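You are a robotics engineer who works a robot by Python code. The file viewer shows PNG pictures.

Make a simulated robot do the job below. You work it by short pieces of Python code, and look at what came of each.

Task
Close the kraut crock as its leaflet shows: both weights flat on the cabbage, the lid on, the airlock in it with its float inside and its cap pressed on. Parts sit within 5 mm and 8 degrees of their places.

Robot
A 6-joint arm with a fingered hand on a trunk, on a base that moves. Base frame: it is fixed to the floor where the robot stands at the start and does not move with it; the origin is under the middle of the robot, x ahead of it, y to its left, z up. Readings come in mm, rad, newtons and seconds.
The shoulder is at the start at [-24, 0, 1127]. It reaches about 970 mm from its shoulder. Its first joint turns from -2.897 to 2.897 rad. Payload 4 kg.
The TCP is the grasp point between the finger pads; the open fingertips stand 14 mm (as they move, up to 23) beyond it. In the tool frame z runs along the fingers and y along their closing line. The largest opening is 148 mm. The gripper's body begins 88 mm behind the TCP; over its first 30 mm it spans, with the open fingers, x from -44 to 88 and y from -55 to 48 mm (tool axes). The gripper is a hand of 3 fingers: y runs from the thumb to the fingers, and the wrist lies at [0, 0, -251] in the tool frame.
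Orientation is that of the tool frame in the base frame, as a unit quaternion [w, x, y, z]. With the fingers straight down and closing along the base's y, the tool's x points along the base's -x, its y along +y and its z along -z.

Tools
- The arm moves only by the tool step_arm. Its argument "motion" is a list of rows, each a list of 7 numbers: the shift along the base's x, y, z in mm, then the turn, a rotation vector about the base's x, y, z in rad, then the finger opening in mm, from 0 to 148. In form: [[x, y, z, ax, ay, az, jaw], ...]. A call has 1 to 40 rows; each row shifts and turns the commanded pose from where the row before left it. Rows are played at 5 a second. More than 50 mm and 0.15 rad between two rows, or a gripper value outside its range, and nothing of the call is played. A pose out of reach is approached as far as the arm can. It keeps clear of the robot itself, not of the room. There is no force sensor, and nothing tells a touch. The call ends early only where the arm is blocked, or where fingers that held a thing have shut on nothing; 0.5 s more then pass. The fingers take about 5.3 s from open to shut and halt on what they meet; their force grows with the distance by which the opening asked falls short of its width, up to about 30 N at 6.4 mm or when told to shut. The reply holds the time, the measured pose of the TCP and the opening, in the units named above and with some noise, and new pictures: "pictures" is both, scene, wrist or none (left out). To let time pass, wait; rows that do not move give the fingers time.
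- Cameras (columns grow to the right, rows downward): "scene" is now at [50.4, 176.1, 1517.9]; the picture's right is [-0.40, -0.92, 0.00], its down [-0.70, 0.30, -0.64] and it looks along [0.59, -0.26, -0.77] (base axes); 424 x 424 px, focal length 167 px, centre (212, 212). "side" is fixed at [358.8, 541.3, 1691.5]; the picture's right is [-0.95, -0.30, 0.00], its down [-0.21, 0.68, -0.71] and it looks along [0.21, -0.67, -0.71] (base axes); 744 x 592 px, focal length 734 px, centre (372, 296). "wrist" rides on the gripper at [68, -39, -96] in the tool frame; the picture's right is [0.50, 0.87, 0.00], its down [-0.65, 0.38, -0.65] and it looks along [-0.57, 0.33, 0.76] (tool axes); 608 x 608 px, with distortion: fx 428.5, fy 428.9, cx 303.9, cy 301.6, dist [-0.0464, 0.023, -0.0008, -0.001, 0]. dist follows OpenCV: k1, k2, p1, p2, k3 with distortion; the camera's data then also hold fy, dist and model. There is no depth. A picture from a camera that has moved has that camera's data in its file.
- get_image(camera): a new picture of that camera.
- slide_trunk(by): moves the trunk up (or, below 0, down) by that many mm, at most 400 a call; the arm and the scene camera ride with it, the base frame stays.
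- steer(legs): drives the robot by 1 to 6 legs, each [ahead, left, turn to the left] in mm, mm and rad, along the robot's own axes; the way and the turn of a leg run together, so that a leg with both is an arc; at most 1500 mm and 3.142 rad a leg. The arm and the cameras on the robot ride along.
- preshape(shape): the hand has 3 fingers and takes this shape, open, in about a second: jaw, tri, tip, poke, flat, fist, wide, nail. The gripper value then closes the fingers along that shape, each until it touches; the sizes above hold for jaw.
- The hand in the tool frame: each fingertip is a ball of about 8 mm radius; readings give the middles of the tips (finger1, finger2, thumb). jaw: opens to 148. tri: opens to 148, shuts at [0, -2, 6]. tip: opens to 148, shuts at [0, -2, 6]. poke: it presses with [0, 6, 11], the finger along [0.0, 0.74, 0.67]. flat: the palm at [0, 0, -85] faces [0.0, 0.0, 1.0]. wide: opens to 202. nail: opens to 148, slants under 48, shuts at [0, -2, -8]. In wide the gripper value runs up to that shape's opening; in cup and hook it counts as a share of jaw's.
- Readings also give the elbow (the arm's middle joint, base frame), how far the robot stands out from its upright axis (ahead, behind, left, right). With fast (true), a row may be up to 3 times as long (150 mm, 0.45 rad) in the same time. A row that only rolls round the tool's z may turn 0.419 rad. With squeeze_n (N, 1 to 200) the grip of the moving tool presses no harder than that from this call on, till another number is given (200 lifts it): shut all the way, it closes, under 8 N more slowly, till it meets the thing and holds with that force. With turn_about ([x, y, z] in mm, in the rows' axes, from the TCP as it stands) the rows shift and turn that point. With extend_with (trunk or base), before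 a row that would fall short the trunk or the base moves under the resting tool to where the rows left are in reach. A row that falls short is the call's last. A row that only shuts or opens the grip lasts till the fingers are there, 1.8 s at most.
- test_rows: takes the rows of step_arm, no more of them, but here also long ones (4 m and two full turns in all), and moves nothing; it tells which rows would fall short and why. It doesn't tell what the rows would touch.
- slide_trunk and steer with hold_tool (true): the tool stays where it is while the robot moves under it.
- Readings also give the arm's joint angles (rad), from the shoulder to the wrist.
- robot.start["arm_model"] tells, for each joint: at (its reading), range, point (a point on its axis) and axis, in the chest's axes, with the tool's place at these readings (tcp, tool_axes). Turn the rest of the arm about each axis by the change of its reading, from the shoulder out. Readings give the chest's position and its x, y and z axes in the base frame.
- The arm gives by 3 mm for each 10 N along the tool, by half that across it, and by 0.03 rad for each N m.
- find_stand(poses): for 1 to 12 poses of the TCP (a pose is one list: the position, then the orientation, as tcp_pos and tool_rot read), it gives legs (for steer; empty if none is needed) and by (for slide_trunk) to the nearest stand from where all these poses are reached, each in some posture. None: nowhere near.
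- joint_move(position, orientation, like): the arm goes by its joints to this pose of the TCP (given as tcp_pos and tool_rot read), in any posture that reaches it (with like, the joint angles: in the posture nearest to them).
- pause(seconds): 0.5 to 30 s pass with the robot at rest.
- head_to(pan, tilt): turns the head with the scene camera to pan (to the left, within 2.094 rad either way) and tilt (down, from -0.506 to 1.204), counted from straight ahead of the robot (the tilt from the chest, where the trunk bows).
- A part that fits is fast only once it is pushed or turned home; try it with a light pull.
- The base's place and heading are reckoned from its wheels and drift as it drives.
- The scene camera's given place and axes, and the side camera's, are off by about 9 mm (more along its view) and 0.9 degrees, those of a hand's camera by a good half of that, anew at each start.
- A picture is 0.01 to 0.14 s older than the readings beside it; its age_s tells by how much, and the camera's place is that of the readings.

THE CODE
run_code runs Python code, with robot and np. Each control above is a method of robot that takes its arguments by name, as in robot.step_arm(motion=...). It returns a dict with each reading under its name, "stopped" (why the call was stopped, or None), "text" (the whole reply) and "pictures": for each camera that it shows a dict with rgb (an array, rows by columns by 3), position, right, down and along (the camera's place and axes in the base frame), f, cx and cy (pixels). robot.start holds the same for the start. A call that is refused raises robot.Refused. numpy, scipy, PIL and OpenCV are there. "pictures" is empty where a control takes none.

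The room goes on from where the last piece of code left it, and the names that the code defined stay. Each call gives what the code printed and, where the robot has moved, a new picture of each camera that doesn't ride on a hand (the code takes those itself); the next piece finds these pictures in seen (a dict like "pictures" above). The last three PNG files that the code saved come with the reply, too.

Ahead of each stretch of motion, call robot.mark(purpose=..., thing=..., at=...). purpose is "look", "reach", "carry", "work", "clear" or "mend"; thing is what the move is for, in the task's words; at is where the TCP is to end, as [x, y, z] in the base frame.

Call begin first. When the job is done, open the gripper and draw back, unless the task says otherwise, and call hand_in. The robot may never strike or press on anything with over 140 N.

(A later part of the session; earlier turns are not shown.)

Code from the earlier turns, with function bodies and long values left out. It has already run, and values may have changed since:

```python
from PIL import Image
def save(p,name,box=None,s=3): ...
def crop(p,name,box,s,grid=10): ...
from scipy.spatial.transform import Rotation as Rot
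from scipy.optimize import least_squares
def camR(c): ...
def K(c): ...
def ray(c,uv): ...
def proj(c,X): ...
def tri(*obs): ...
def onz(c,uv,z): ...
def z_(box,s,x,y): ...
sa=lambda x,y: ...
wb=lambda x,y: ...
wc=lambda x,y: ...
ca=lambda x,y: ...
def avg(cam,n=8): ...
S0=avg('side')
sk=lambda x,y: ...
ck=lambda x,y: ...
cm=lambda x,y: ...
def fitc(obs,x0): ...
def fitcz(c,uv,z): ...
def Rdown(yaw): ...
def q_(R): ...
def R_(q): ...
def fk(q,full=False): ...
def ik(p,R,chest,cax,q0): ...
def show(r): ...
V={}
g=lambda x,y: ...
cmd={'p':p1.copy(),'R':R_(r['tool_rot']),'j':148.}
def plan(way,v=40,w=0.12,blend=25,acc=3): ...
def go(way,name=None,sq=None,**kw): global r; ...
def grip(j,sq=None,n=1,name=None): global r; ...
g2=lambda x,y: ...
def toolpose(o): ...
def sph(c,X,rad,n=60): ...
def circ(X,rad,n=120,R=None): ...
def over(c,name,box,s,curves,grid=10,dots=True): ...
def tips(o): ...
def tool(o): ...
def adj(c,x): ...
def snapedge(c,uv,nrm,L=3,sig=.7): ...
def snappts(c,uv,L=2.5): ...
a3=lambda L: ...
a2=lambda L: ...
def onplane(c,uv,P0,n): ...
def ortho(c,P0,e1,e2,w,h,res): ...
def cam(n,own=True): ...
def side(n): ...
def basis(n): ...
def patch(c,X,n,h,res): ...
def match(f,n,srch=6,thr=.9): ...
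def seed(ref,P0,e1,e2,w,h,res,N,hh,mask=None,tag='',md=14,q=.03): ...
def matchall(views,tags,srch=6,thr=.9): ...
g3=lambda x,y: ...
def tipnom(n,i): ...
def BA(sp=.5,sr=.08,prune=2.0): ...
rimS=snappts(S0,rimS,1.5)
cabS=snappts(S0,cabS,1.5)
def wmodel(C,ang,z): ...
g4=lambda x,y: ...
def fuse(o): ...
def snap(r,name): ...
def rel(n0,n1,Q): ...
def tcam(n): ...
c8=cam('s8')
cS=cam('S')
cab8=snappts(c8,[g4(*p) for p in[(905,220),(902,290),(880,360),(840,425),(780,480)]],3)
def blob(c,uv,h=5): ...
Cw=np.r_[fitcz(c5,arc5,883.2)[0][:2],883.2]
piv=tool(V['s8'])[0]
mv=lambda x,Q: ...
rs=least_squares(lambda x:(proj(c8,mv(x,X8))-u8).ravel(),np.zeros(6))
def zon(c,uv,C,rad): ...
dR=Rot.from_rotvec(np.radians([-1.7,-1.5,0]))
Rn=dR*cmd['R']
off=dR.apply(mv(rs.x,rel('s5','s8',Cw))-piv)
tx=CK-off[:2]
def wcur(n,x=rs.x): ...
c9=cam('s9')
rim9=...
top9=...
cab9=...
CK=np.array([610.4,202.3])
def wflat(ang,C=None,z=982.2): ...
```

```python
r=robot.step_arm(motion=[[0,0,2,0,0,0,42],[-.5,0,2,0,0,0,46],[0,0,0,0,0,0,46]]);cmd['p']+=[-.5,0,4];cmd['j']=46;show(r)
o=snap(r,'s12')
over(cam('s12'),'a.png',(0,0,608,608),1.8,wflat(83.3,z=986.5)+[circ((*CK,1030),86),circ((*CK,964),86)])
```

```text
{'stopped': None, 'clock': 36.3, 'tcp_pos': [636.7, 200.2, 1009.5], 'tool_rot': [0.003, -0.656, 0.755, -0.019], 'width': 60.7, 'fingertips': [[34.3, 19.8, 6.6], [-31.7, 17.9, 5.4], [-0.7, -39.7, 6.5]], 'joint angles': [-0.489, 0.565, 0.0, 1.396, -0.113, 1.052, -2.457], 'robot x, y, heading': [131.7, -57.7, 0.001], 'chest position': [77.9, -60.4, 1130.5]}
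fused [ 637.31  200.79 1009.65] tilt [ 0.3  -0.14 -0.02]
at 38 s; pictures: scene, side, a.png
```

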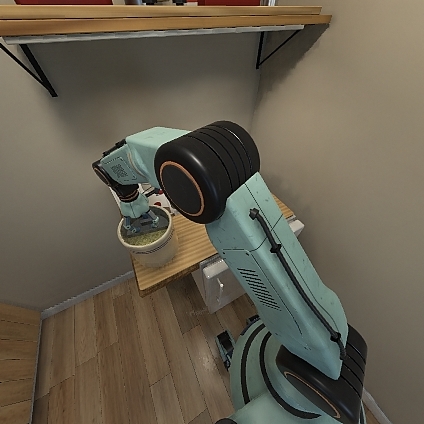

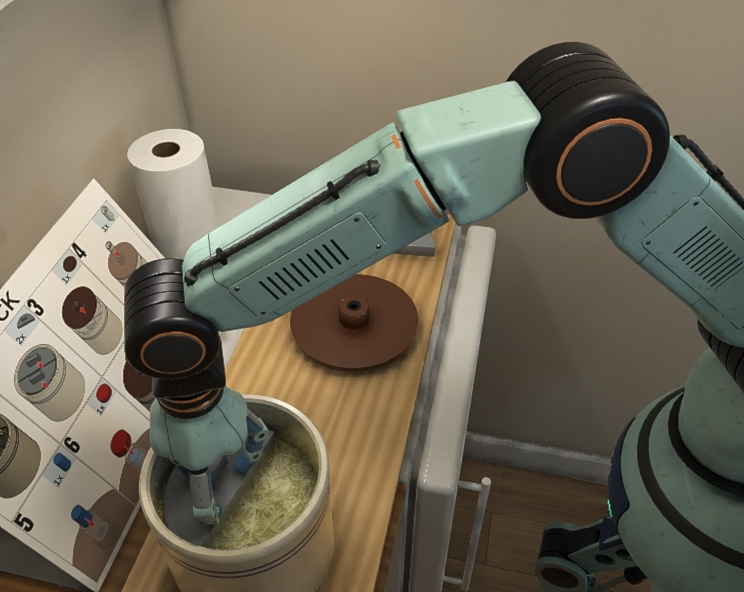

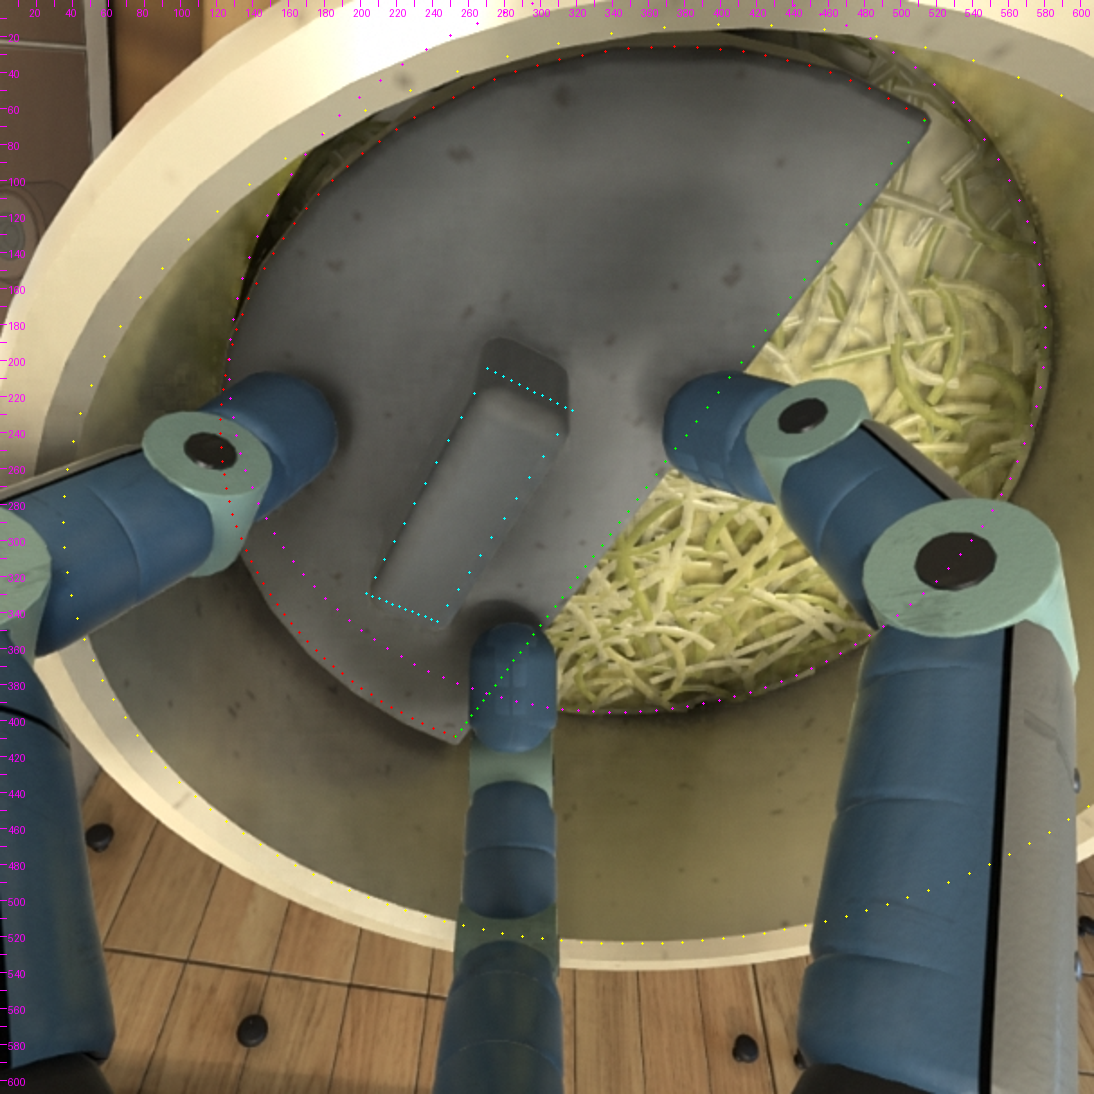

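```python
def resync(n):
    cmd['p']=tool(V[n])[0].copy()
resync('s12');cmd['j']=46
o=go([(cmd['p']+[-3,0,68],None,None)],'s13',v=30,acc=2)
robot.mark(purpose='reach',thing='second weight',at=[618,-366,899])
o=go([((625,60,1085),Rdown(65),46),((616,-320,1030),Rdown(16),46),((616,-368,965),Rdown(13.3),46)],'s14',v=44)
over(cam('s13'),'b.png',(0,0,608,608),1.8,wflat(83.3,z=986.5)+[circ((*CK,1030),86),circ((*CK,964),86)])
over(cam('s14'),'a.png',(0,0,608,608),1.8,wmodel((610.9,-335.9),13.5,883.2))
```

```text
5 rows; cmd [ 634.31  200.79 1077.65] err [ 0.59 -0.49 -7.05] rot err deg [-0.2  -0.15  0.05]
{'stopped': None, 'clock': 39.8, 'tcp_pos': [634.9, 200.3, 1070.6], 'tool_rot': [0.0, -0.656, 0.754, -0.022], 'width': 46.0, 'fingertips': [[26.7, 14.9, 5.3], [-27.2, 15.2, 5.5], [1.0, -30.8, 6.1]], 'joint angles': [-0.499, 0.501, 0.0, 1.325, -0.112, 1.194, -2.464], 'robot x, y, heading': [131.7, -57.6, 0.001], 'chest position': [78.5, -60.0, 1131.2]}
fused [ 634.85  200.63 1071.05] tilt [-0.18 -0.17  0.04]
17 rows; cmd [ 616. -368.  965.] err [-0.6  1.  -7.6] rot err deg [0.11 0.01 0.25]
{'stopped': None, 'clock': 43.7, 'tcp_pos': [615.4, -367.0, 957.4], 'tool_rot': [0.0, -0.118, 0.993, 0.001], 'width': 46.2, 'fingertips': [[26.7, 14.9, 5.3], [-27.2, 15.2, 5.5], [1.0, -30.8, 6.1]], 'joint angles': [0.562, 0.653, 0.0, 1.405, 0.086, 0.977, -2.414], 'robot x, y, heading': [131.7, -57.7, 0.001], 'chest position': [78.5, -60.1, 1131.2]}
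fused [ 615.14 -367.18  957.83] tilt [0.1  0.07 0.27]
at 44 s; pictures: scene, side, b.png, a.png
```

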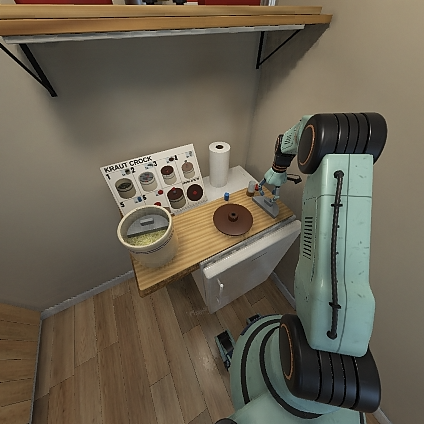

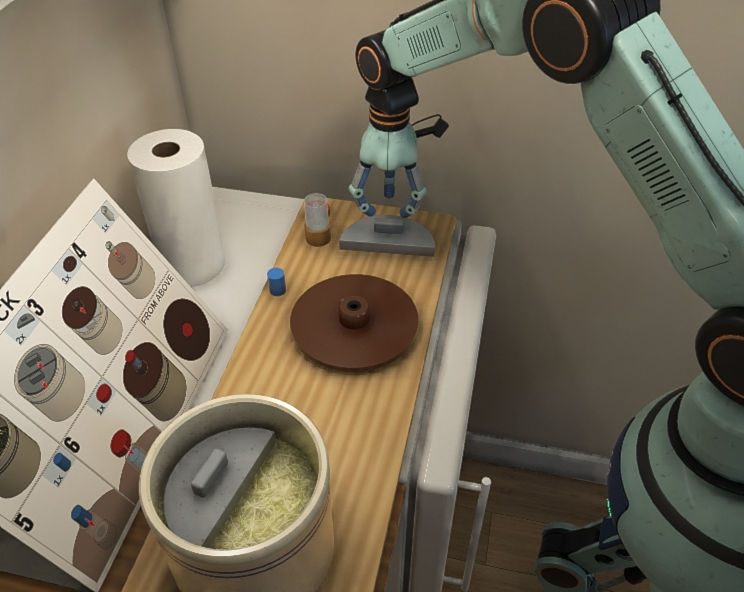

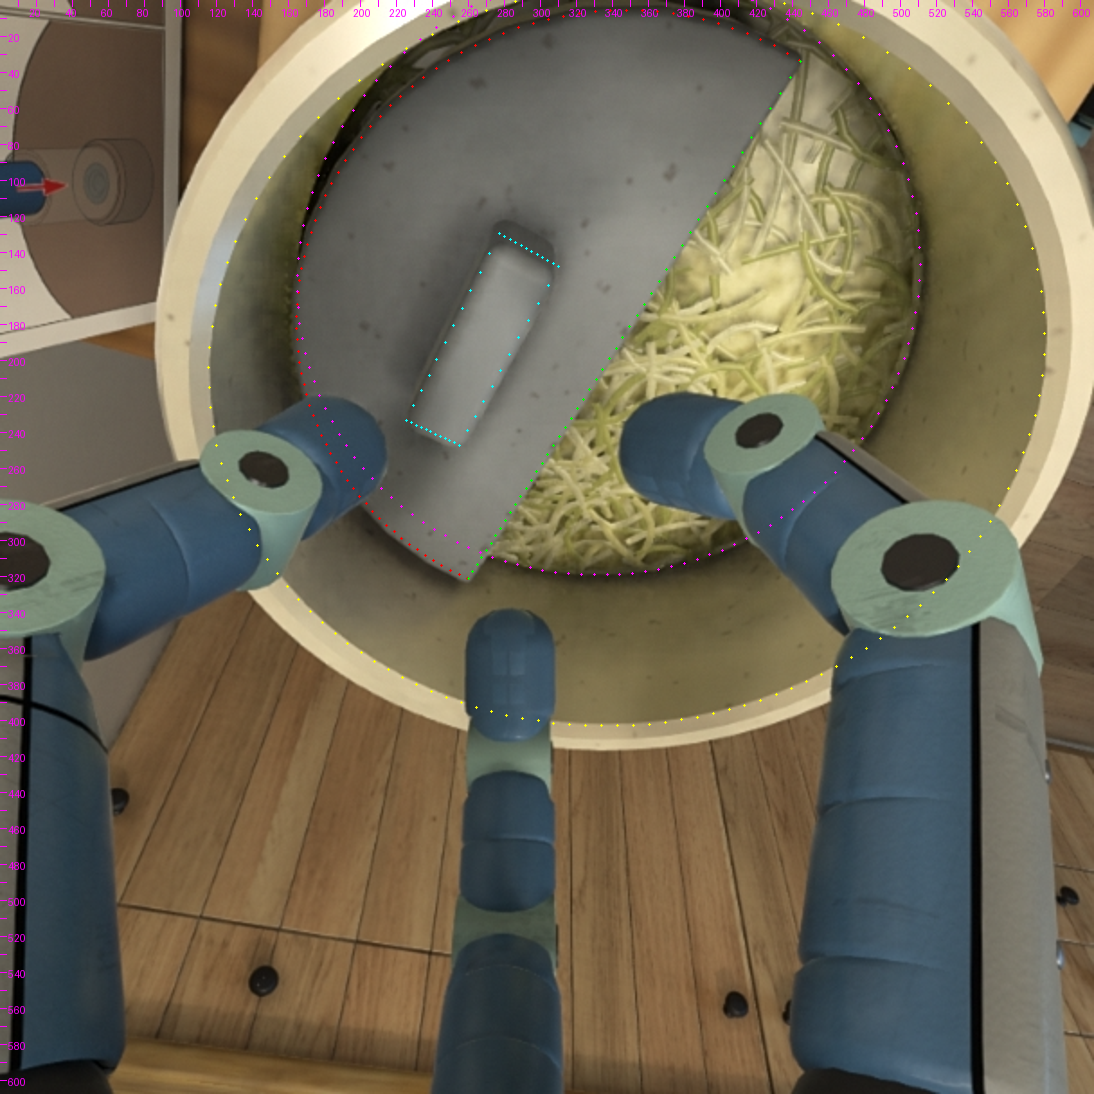

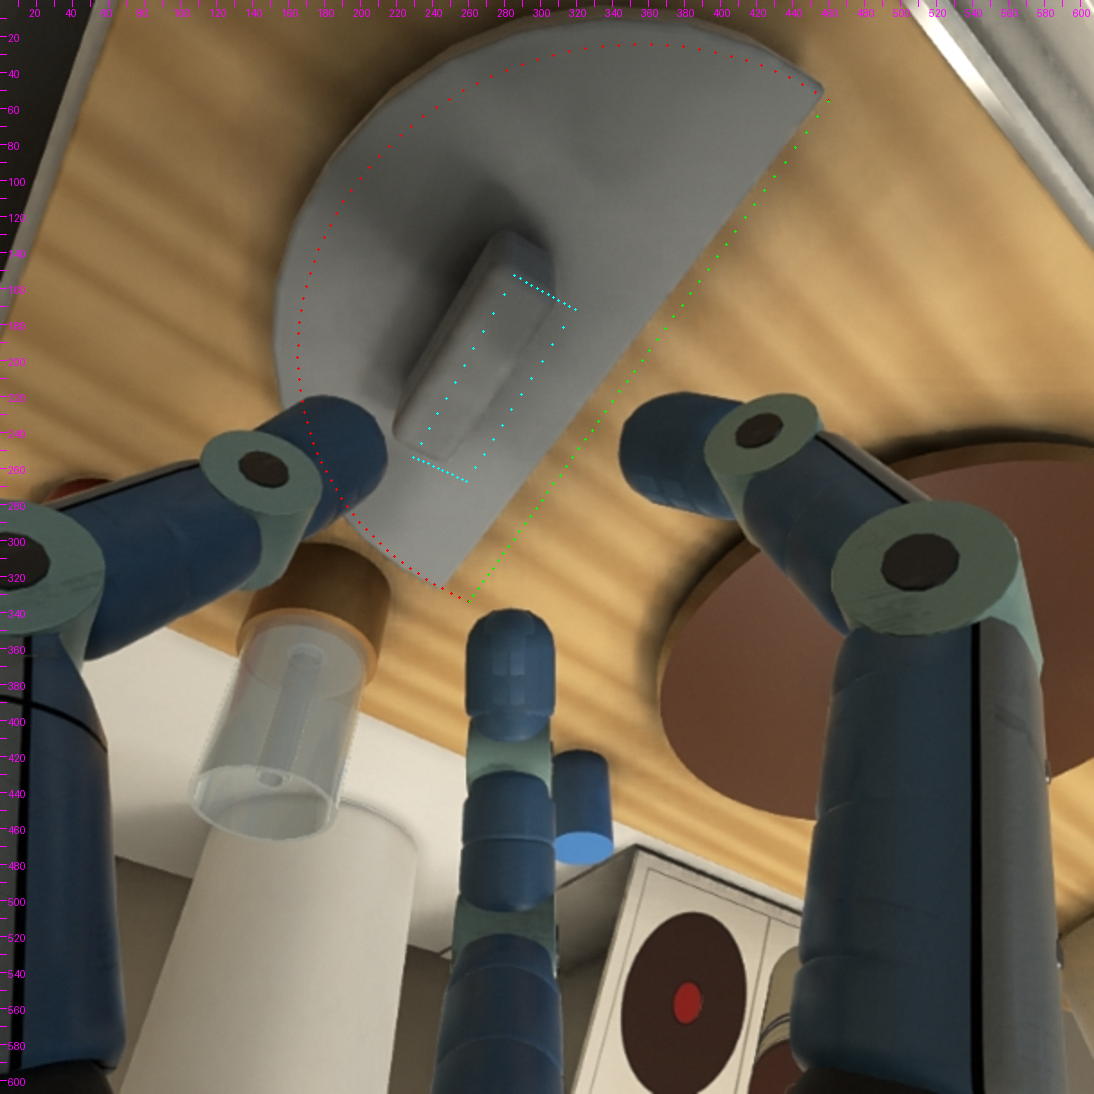

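```python
ims=[np.array(crop(V[n]['side'],'t.png',(295,185,445,265),3.6)) for n in('s0','s1','s3','s5','s7','s8','s12','s14')]
Image.fromarray(np.vstack([np.hstack(ims[i:i+2]) for i in range(0,8,2)])).save('a.png')
D=np.abs(V['s14']['side']['rgb'].astype(int)-S0['rgb']).max(2); save(np.clip(D*4,0,255),'b.png',None,1.5)
import os;os.remove('t.png')
```

```text
at 44 s; pictures: a.png, b.png
```

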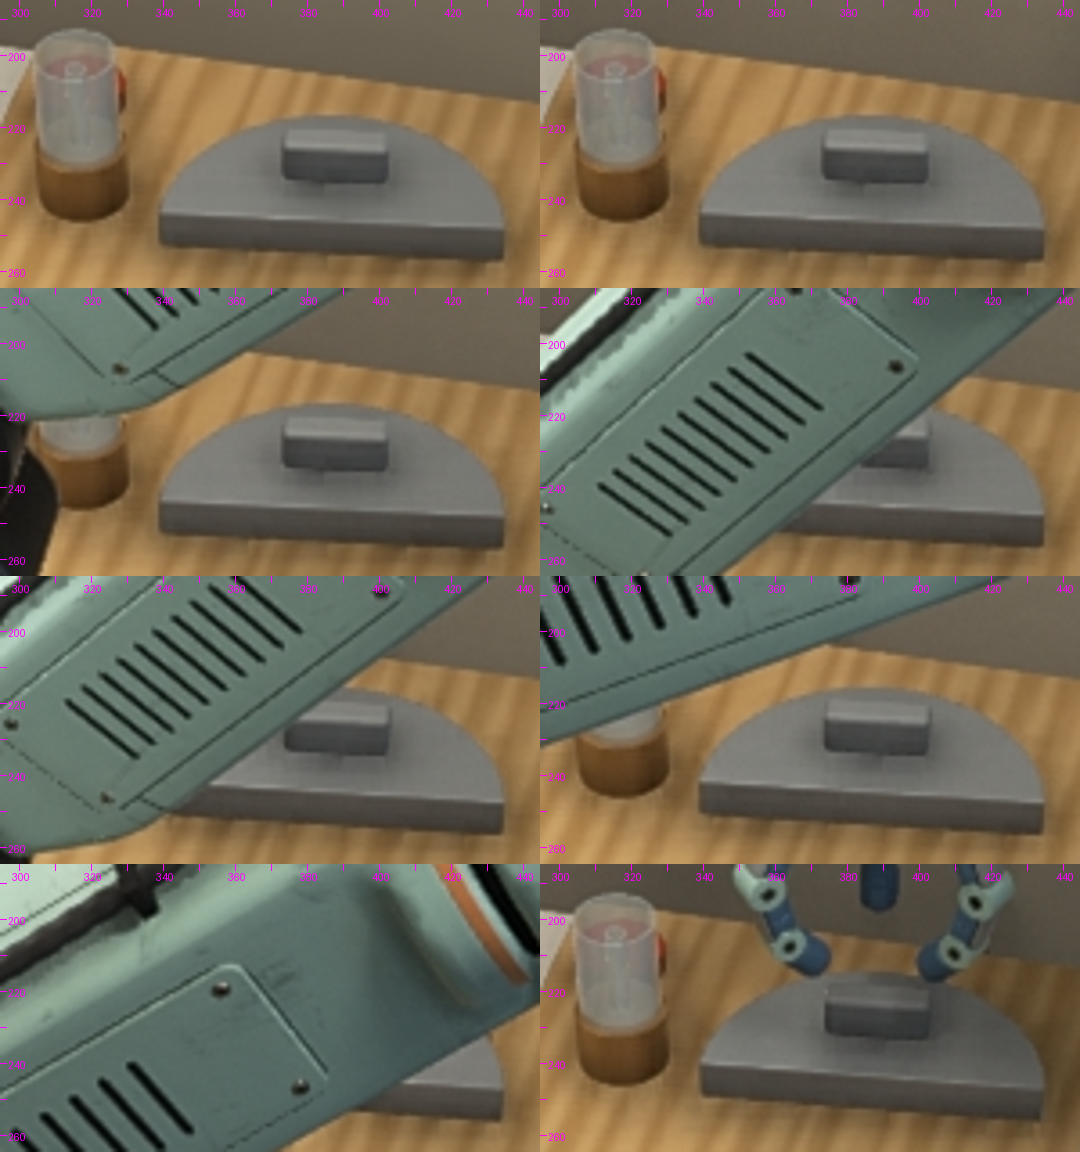

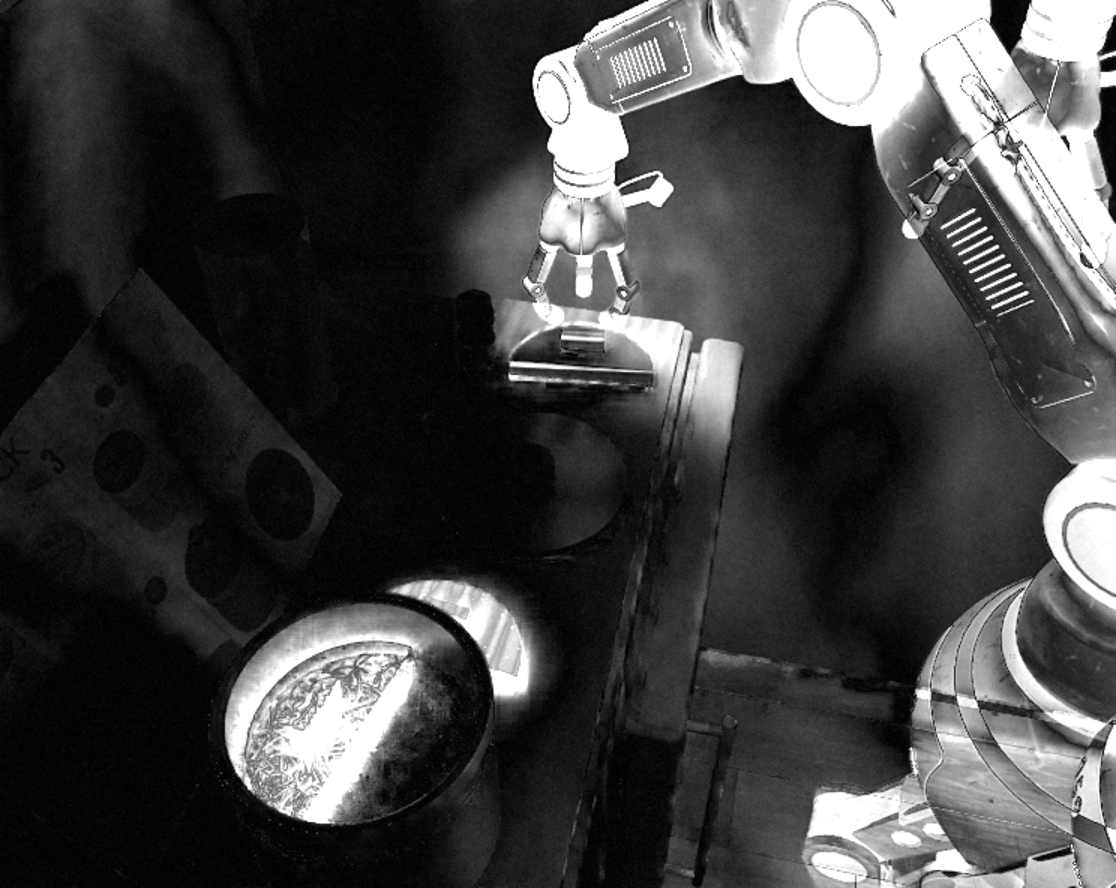

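```python
cmd['p'][2]-=5.1
matchall(['s13','s14'],['leaf'],5,.88);BA(sp=.55,sr=.07,prune=1.5)
def fitw(c,C,ang,z,L=6,extra=None,fz=False):
    x=np.array([*C,ang,z],float)
    for L_ in(L,3,2):
        a,b,_=wmodel(x[:2],x[2],x[3]);obs=[]
        for cc in ([c] if extra is None else [c,extra]):
          for k,Q in enumerate((a[3:-3],b[3:-3])):
            u=proj(cc,Q);t=np.gradient(u,axis=0);t/=np.linalg.norm(t,axis=1)[:,None];e,st=snapedge(cc,u,np.c_[-t[:,1],t[:,0]],L_)
            ok=(st>4)&(u.min(1)>4)&(np.linalg.norm(e-u,axis=1)<L_-.2);obs.append((cc,k,e[ok]))
        def f(p):
            o=[]
            for cc,k,e in obs:
                if len(e)<2:continue
                Q=Rot.from_euler('z',-p[2],degrees=True).apply(onz(cc,e,p[3])-[p[0],p[1],p[3]])
                o.append(np.linalg.norm(Q,axis=1)-80.3 if k==0 else Q[:,1]+3)
            return np.r_[np.concatenate(o),(p[3]-z)*(.01 if fz else 100)]
        s=least_squares(f,x,loss='cauchy',f_scale=.4);x=s.x
    print('weight',x,'med res',np.median(np.abs(s.fun)),len(s.fun));return x
c=cam('s14');print(onz(c,[g4(824,91),g4(443,589)],883))
w2=fitw(c,(610,-341),13,883)
over(c,'a.png',(0,0,608,608),1.8,wmodel(w2[:2],w2[2],883))
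w1=fitw(cam('s13'),CK,83.3,986.5)
print(fitw(side('s14'),CK,83.3,986.5,3))
```

```text
s13 1; s14 5; 
mount [ 7.27 -4.45 -3.61  0.25  0.01  0.1 ] +- [0.25 0.3  0.47 0.11 0.09 0.1 ] 
side [ 5.14  6.44 -1.2   0.03 -0.15  0.18] +- [3.7  2.6  1.91 0.14 0.21 0.11] rt 8.502859113448318 tip rms 0.3536058653651241
s1 61 0.19 [ 0.01  0.5   0.18 -0.09  0.02  0.01]
s13 1 0.01 [-0.4  -0.35 -0.43  0.04 -0.05  0.  ]
s14 5 0.16 [-0.18  0.21 -0.19 -0.03 -0.   -0.01]
s2 62 0.12 [ 0.08 -0.01 -0.22 -0.01  0.01 -0.01]
s3 27 0.12 [ 0.53 -0.33 -0.04  0.04  0.03 -0.  ]
s4 5 0.38 [ 0.6  -0.74 -0.44  0.03  0.04 -0.03]
s7 7 0.25 [ 0.33 -0.4   0.36  0.04  0.04 -0.01]
s8 3 0.05 [-0.53 -0.51 -0.6   0.06 -0.07  0.01]
S 82 0.22 
[[ 533.49 -359.55  883.  ]
 [ 691.32 -329.25  883.  ]]
weight [ 611.73 -341.42   10.58  883.  ] med res 0.158207613829358 111
weight [610.72 203.1   83.54 986.5 ] med res 0.22062462863442533 108
weight [612.7  200.62  83.68 986.5 ] med res 0.1322478972451222 119
[612.7  200.62  83.68 986.5 ]
at 44 s; pictures: a.png
```

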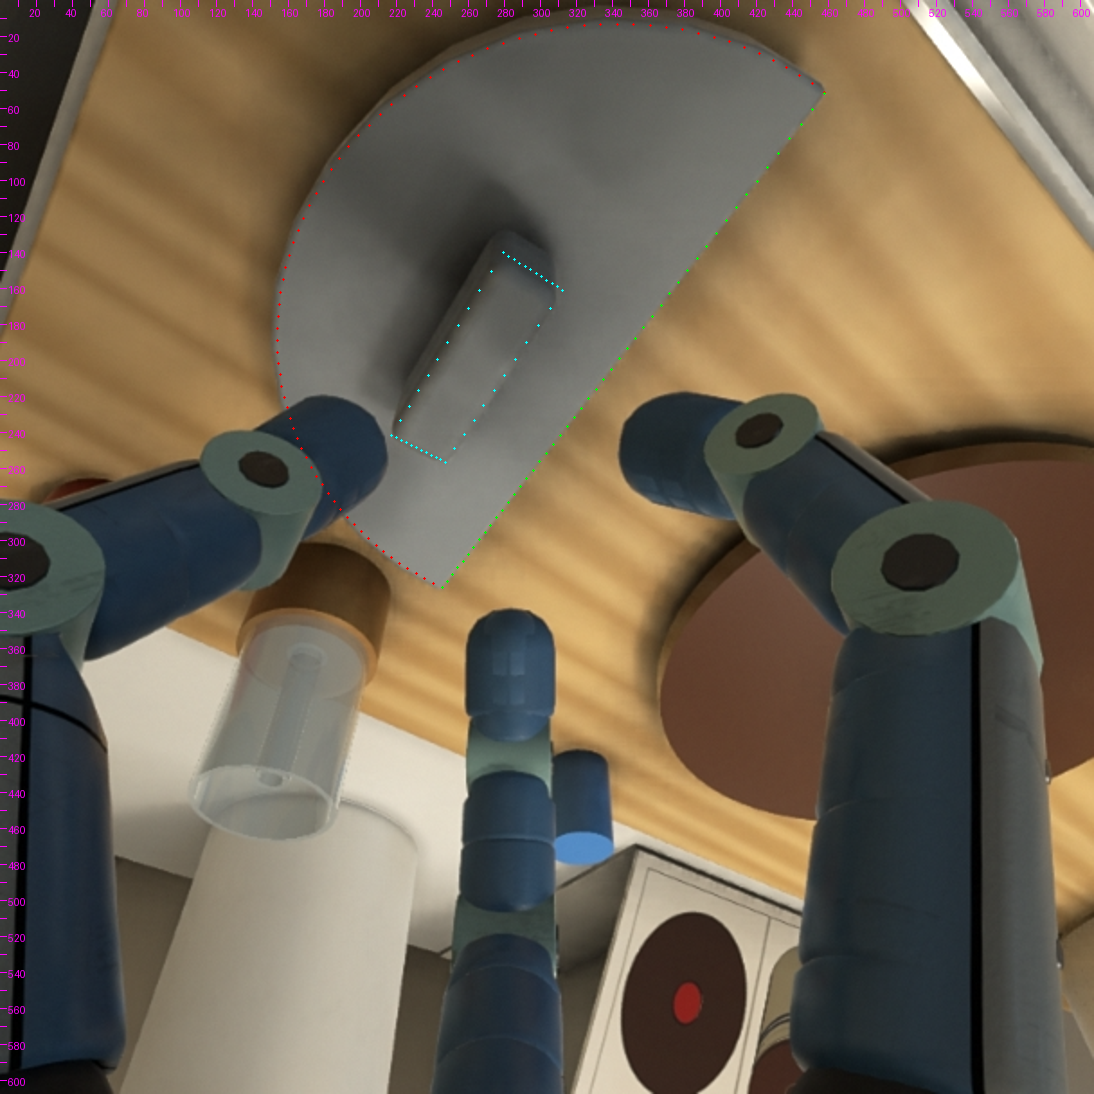

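```python
o=go([((617.4,-370.2,930),Rdown(10.3),42),((617.4,-370.2,899.3),None,40,16)],'s15',v=22)
o=grip(12,sq=18,n=2,name='s16')
over(cam('s16'),'a.png',(0,0,608,608),1.8,wmodel(w2[:2],w2[2],883))
```

```text
7 rows; cmd [ 617.4 -370.2  899.3] err [1.3 0.6 2.7] rot err deg [0.23 0.02 0.03]
{'stopped': None, 'clock': 45.4, 'tcp_pos': [618.7, -369.6, 902.0], 'tool_rot': [0.0, -0.09, 0.996, 0.002], 'width': 41.8, 'fingertips': [[25.2, 14.4, 6.2], [-23.8, 14.2, 5.8], [0.8, -28.5, 6.1]], 'joint angles': [0.56, 0.744, 0.0, 1.408, 0.094, 0.883, -2.367], 'robot x, y, heading': [131.7, -57.6, 0.001], 'chest position': [79.5, -60.4, 1132.1]}
fused [ 618.17 -369.72  902.84] tilt [0.22 0.01 0.04]
{'stopped': None, 'clock': 46.7, 'tcp_pos': [619.6, -372.3, 900.7], 'tool_rot': [0.002, -0.09, 0.996, -0.003], 'width': 25.1, 'fingertips': [[6.6, 8.0, 0.3], [-6.9, 8.0, 1.7], [-0.1, -18.2, 4.6]], 'joint angles': [0.557, 0.742, 0.0, 1.415, 0.084, 0.866, -2.354], 'robot x, y, heading': [131.7, -57.6, 0.001], 'chest position': [79.6, -60.8, 1132.0]}
fused [ 619.13 -372.25  900.42] tilt [-0.39 -0.24  0.01]
at 47 s; pictures: scene, side, a.png
```

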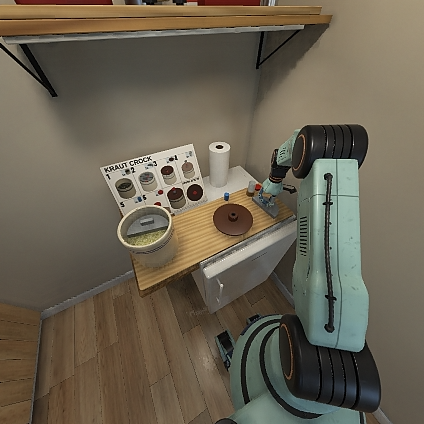

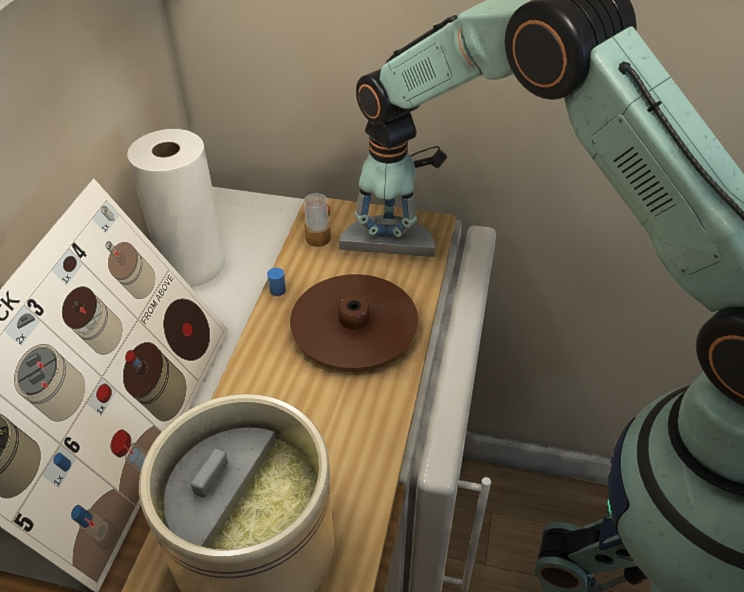

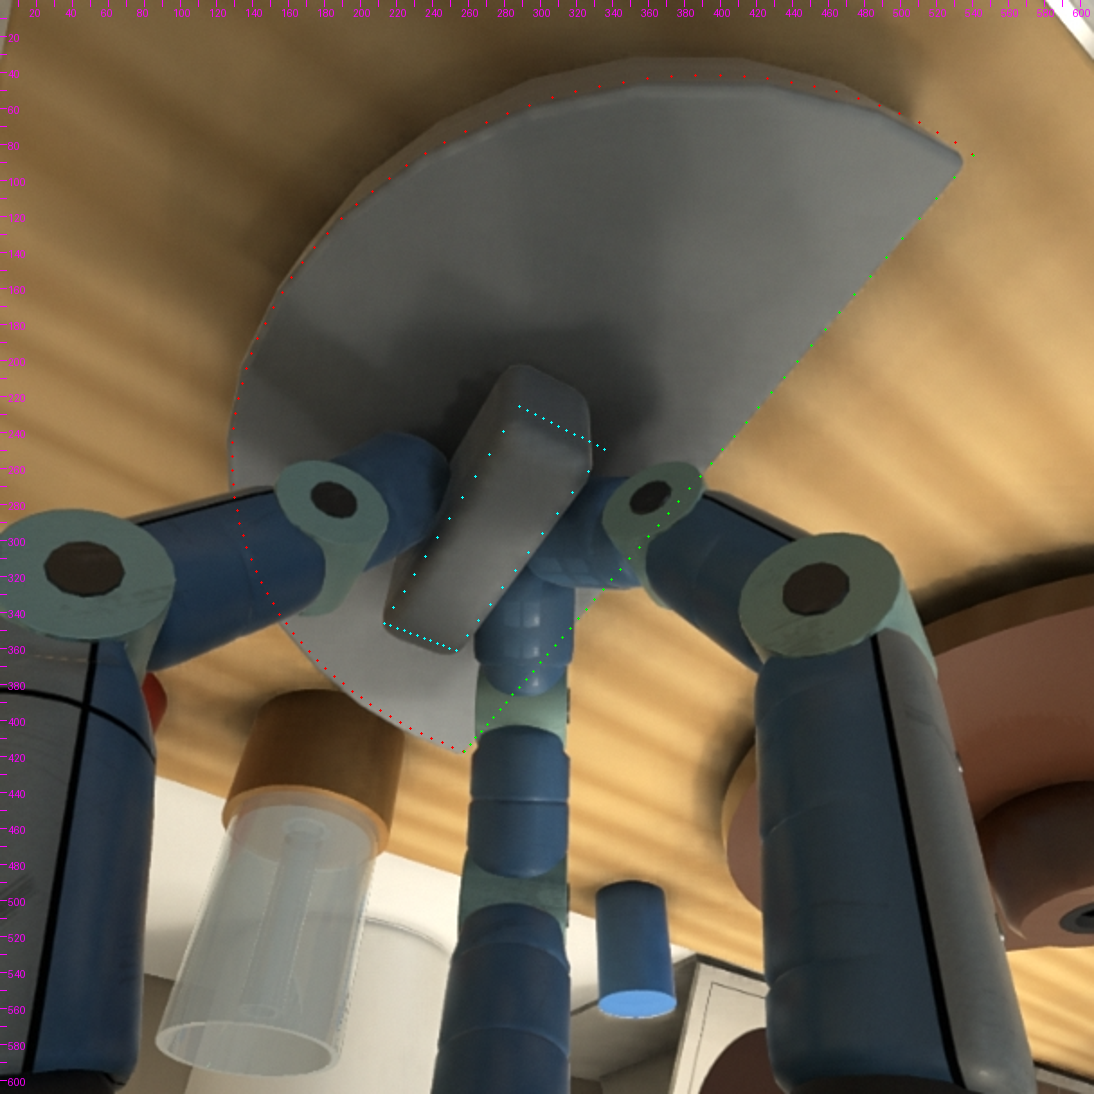

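```python
robot.mark(purpose='carry',thing='second weight',at=[583,205,1004])
o=go([(cmd['p']+[0,0,32],None,None)],'s17',v=11,acc=2)
w2g=fitw(cam('s16'),w2[:2],w2[2],883)
over(cam('s17'),'a.png',(0,0,608,608),1.8,[rel('s16','s17',q) for q in wmodel(w2g[:2],w2g[2],883)])
```

```text
5 rows; cmd [ 617.4 -370.2  931.3] err [ 0.2 -0.3 -1.9] rot err deg [0.   0.   0.14]
{'stopped': None, 'clock': 48.2, 'tcp_pos': [617.6, -370.5, 929.4], 'tool_rot': [0.0, -0.091, 0.996, 0.0], 'width': 24.2, 'fingertips': [[8.0, 5.9, 2.3], [-7.8, 7.3, 1.8], [0.5, -20.5, 4.7]], 'joint angles': [0.564, 0.7, 0.0, 1.401, 0.089, 0.932, -2.361], 'robot x, y, heading': [131.7, -57.7, 0.001], 'chest position': [79.5, -60.0, 1130.9]}
fused [ 618.29 -370.69  929.31] tilt [0.05 0.04 0.06]
weight [ 613.38 -341.23   10.26  883.  ] med res 0.1047118826154616 93
at 48 s; pictures: scene, side, a.png
```

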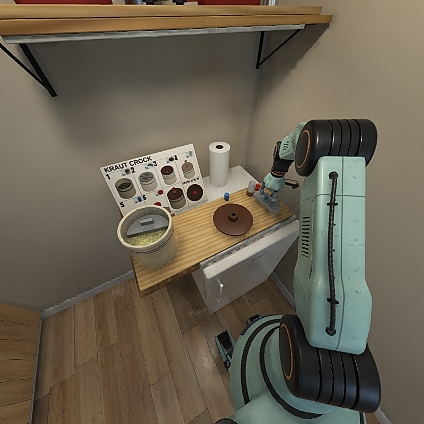

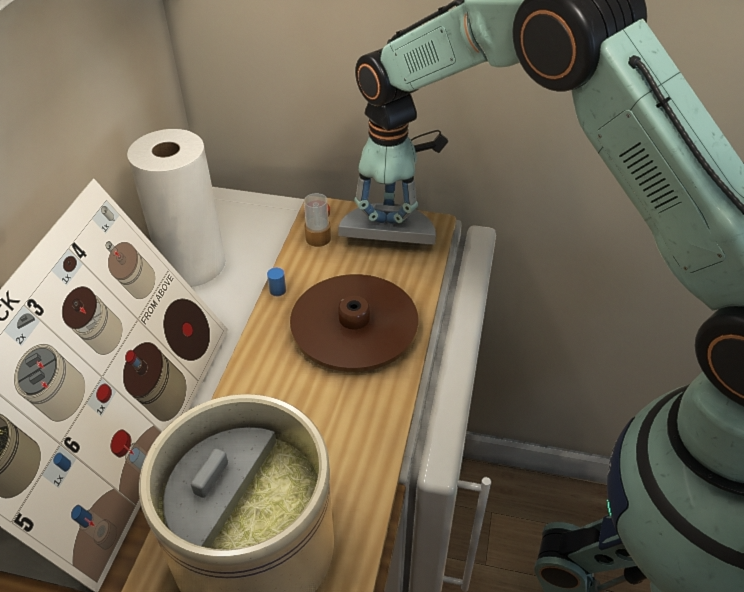

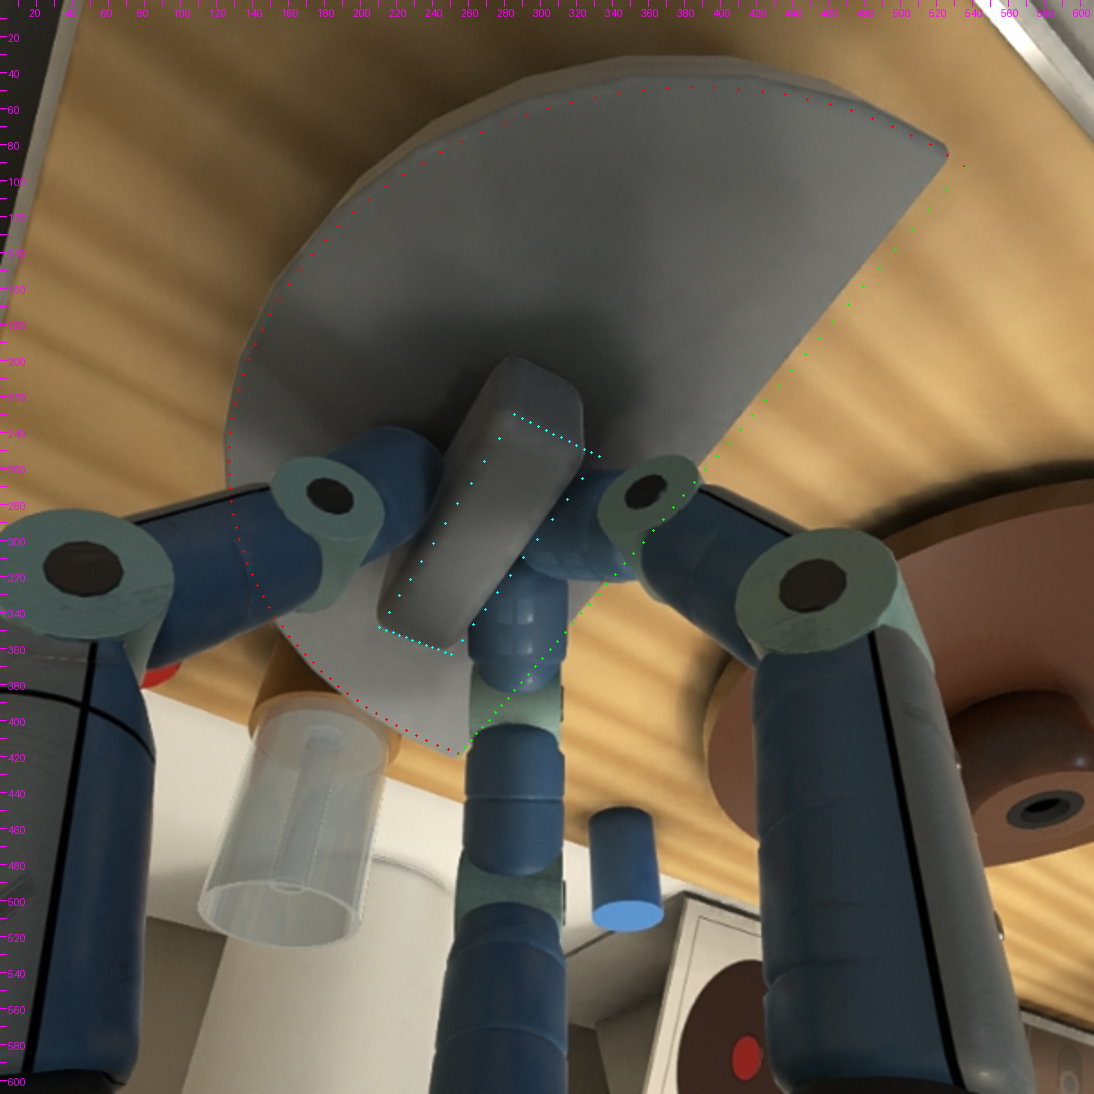

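```python
way=[((614,-350,1000),Rdown(6),None),((595,-40,1095),Rdown(-52),None),((583,205,1095),Rdown(-97),None)]
o=go(way,'s18',v=36,w=.13)
over(cam('s18'),'a.png',(0,0,608,608),1.8,[rel('s16','s18',q) for q in wmodel(w2g[:2],w2g[2],883)]+[circ((*CK,1030),86),circ((*CK,964),86)])
over(side('s18'),'b.png',(120,350,340,570),5,[rel('s16','s18',q) for q in wmodel(w2g[:2],w2g[2],883)]+[circ((*CK,1030),86),circ((*CK,964),86)])
```

```text
21 rows; cmd [ 583.  205. 1095.] err [-0.2  0.9 -3. ] rot err deg [-0.15  0.17  0.11]
{'stopped': None, 'clock': 52.9, 'tcp_pos': [582.8, 205.9, 1092.0], 'tool_rot': [0.0, 0.748, 0.663, -0.002], 'width': 24.6, 'fingertips': [[8.0, 5.9, 2.3], [-8.1, 6.3, 2.1], [0.5, -20.5, 4.7]], 'joint angles': [-0.539, 0.377, 0.0, 1.471, -0.073, 1.187, 0.686], 'robot x, y, heading': [131.7, -57.7, 0.001], 'chest position': [79.4, -59.7, 1130.9]}
fused [ 583.11  205.46 1092.47] tilt [-0.17  0.18  0.08]
at 53 s; pictures: scene, side, a.png, b.png
```

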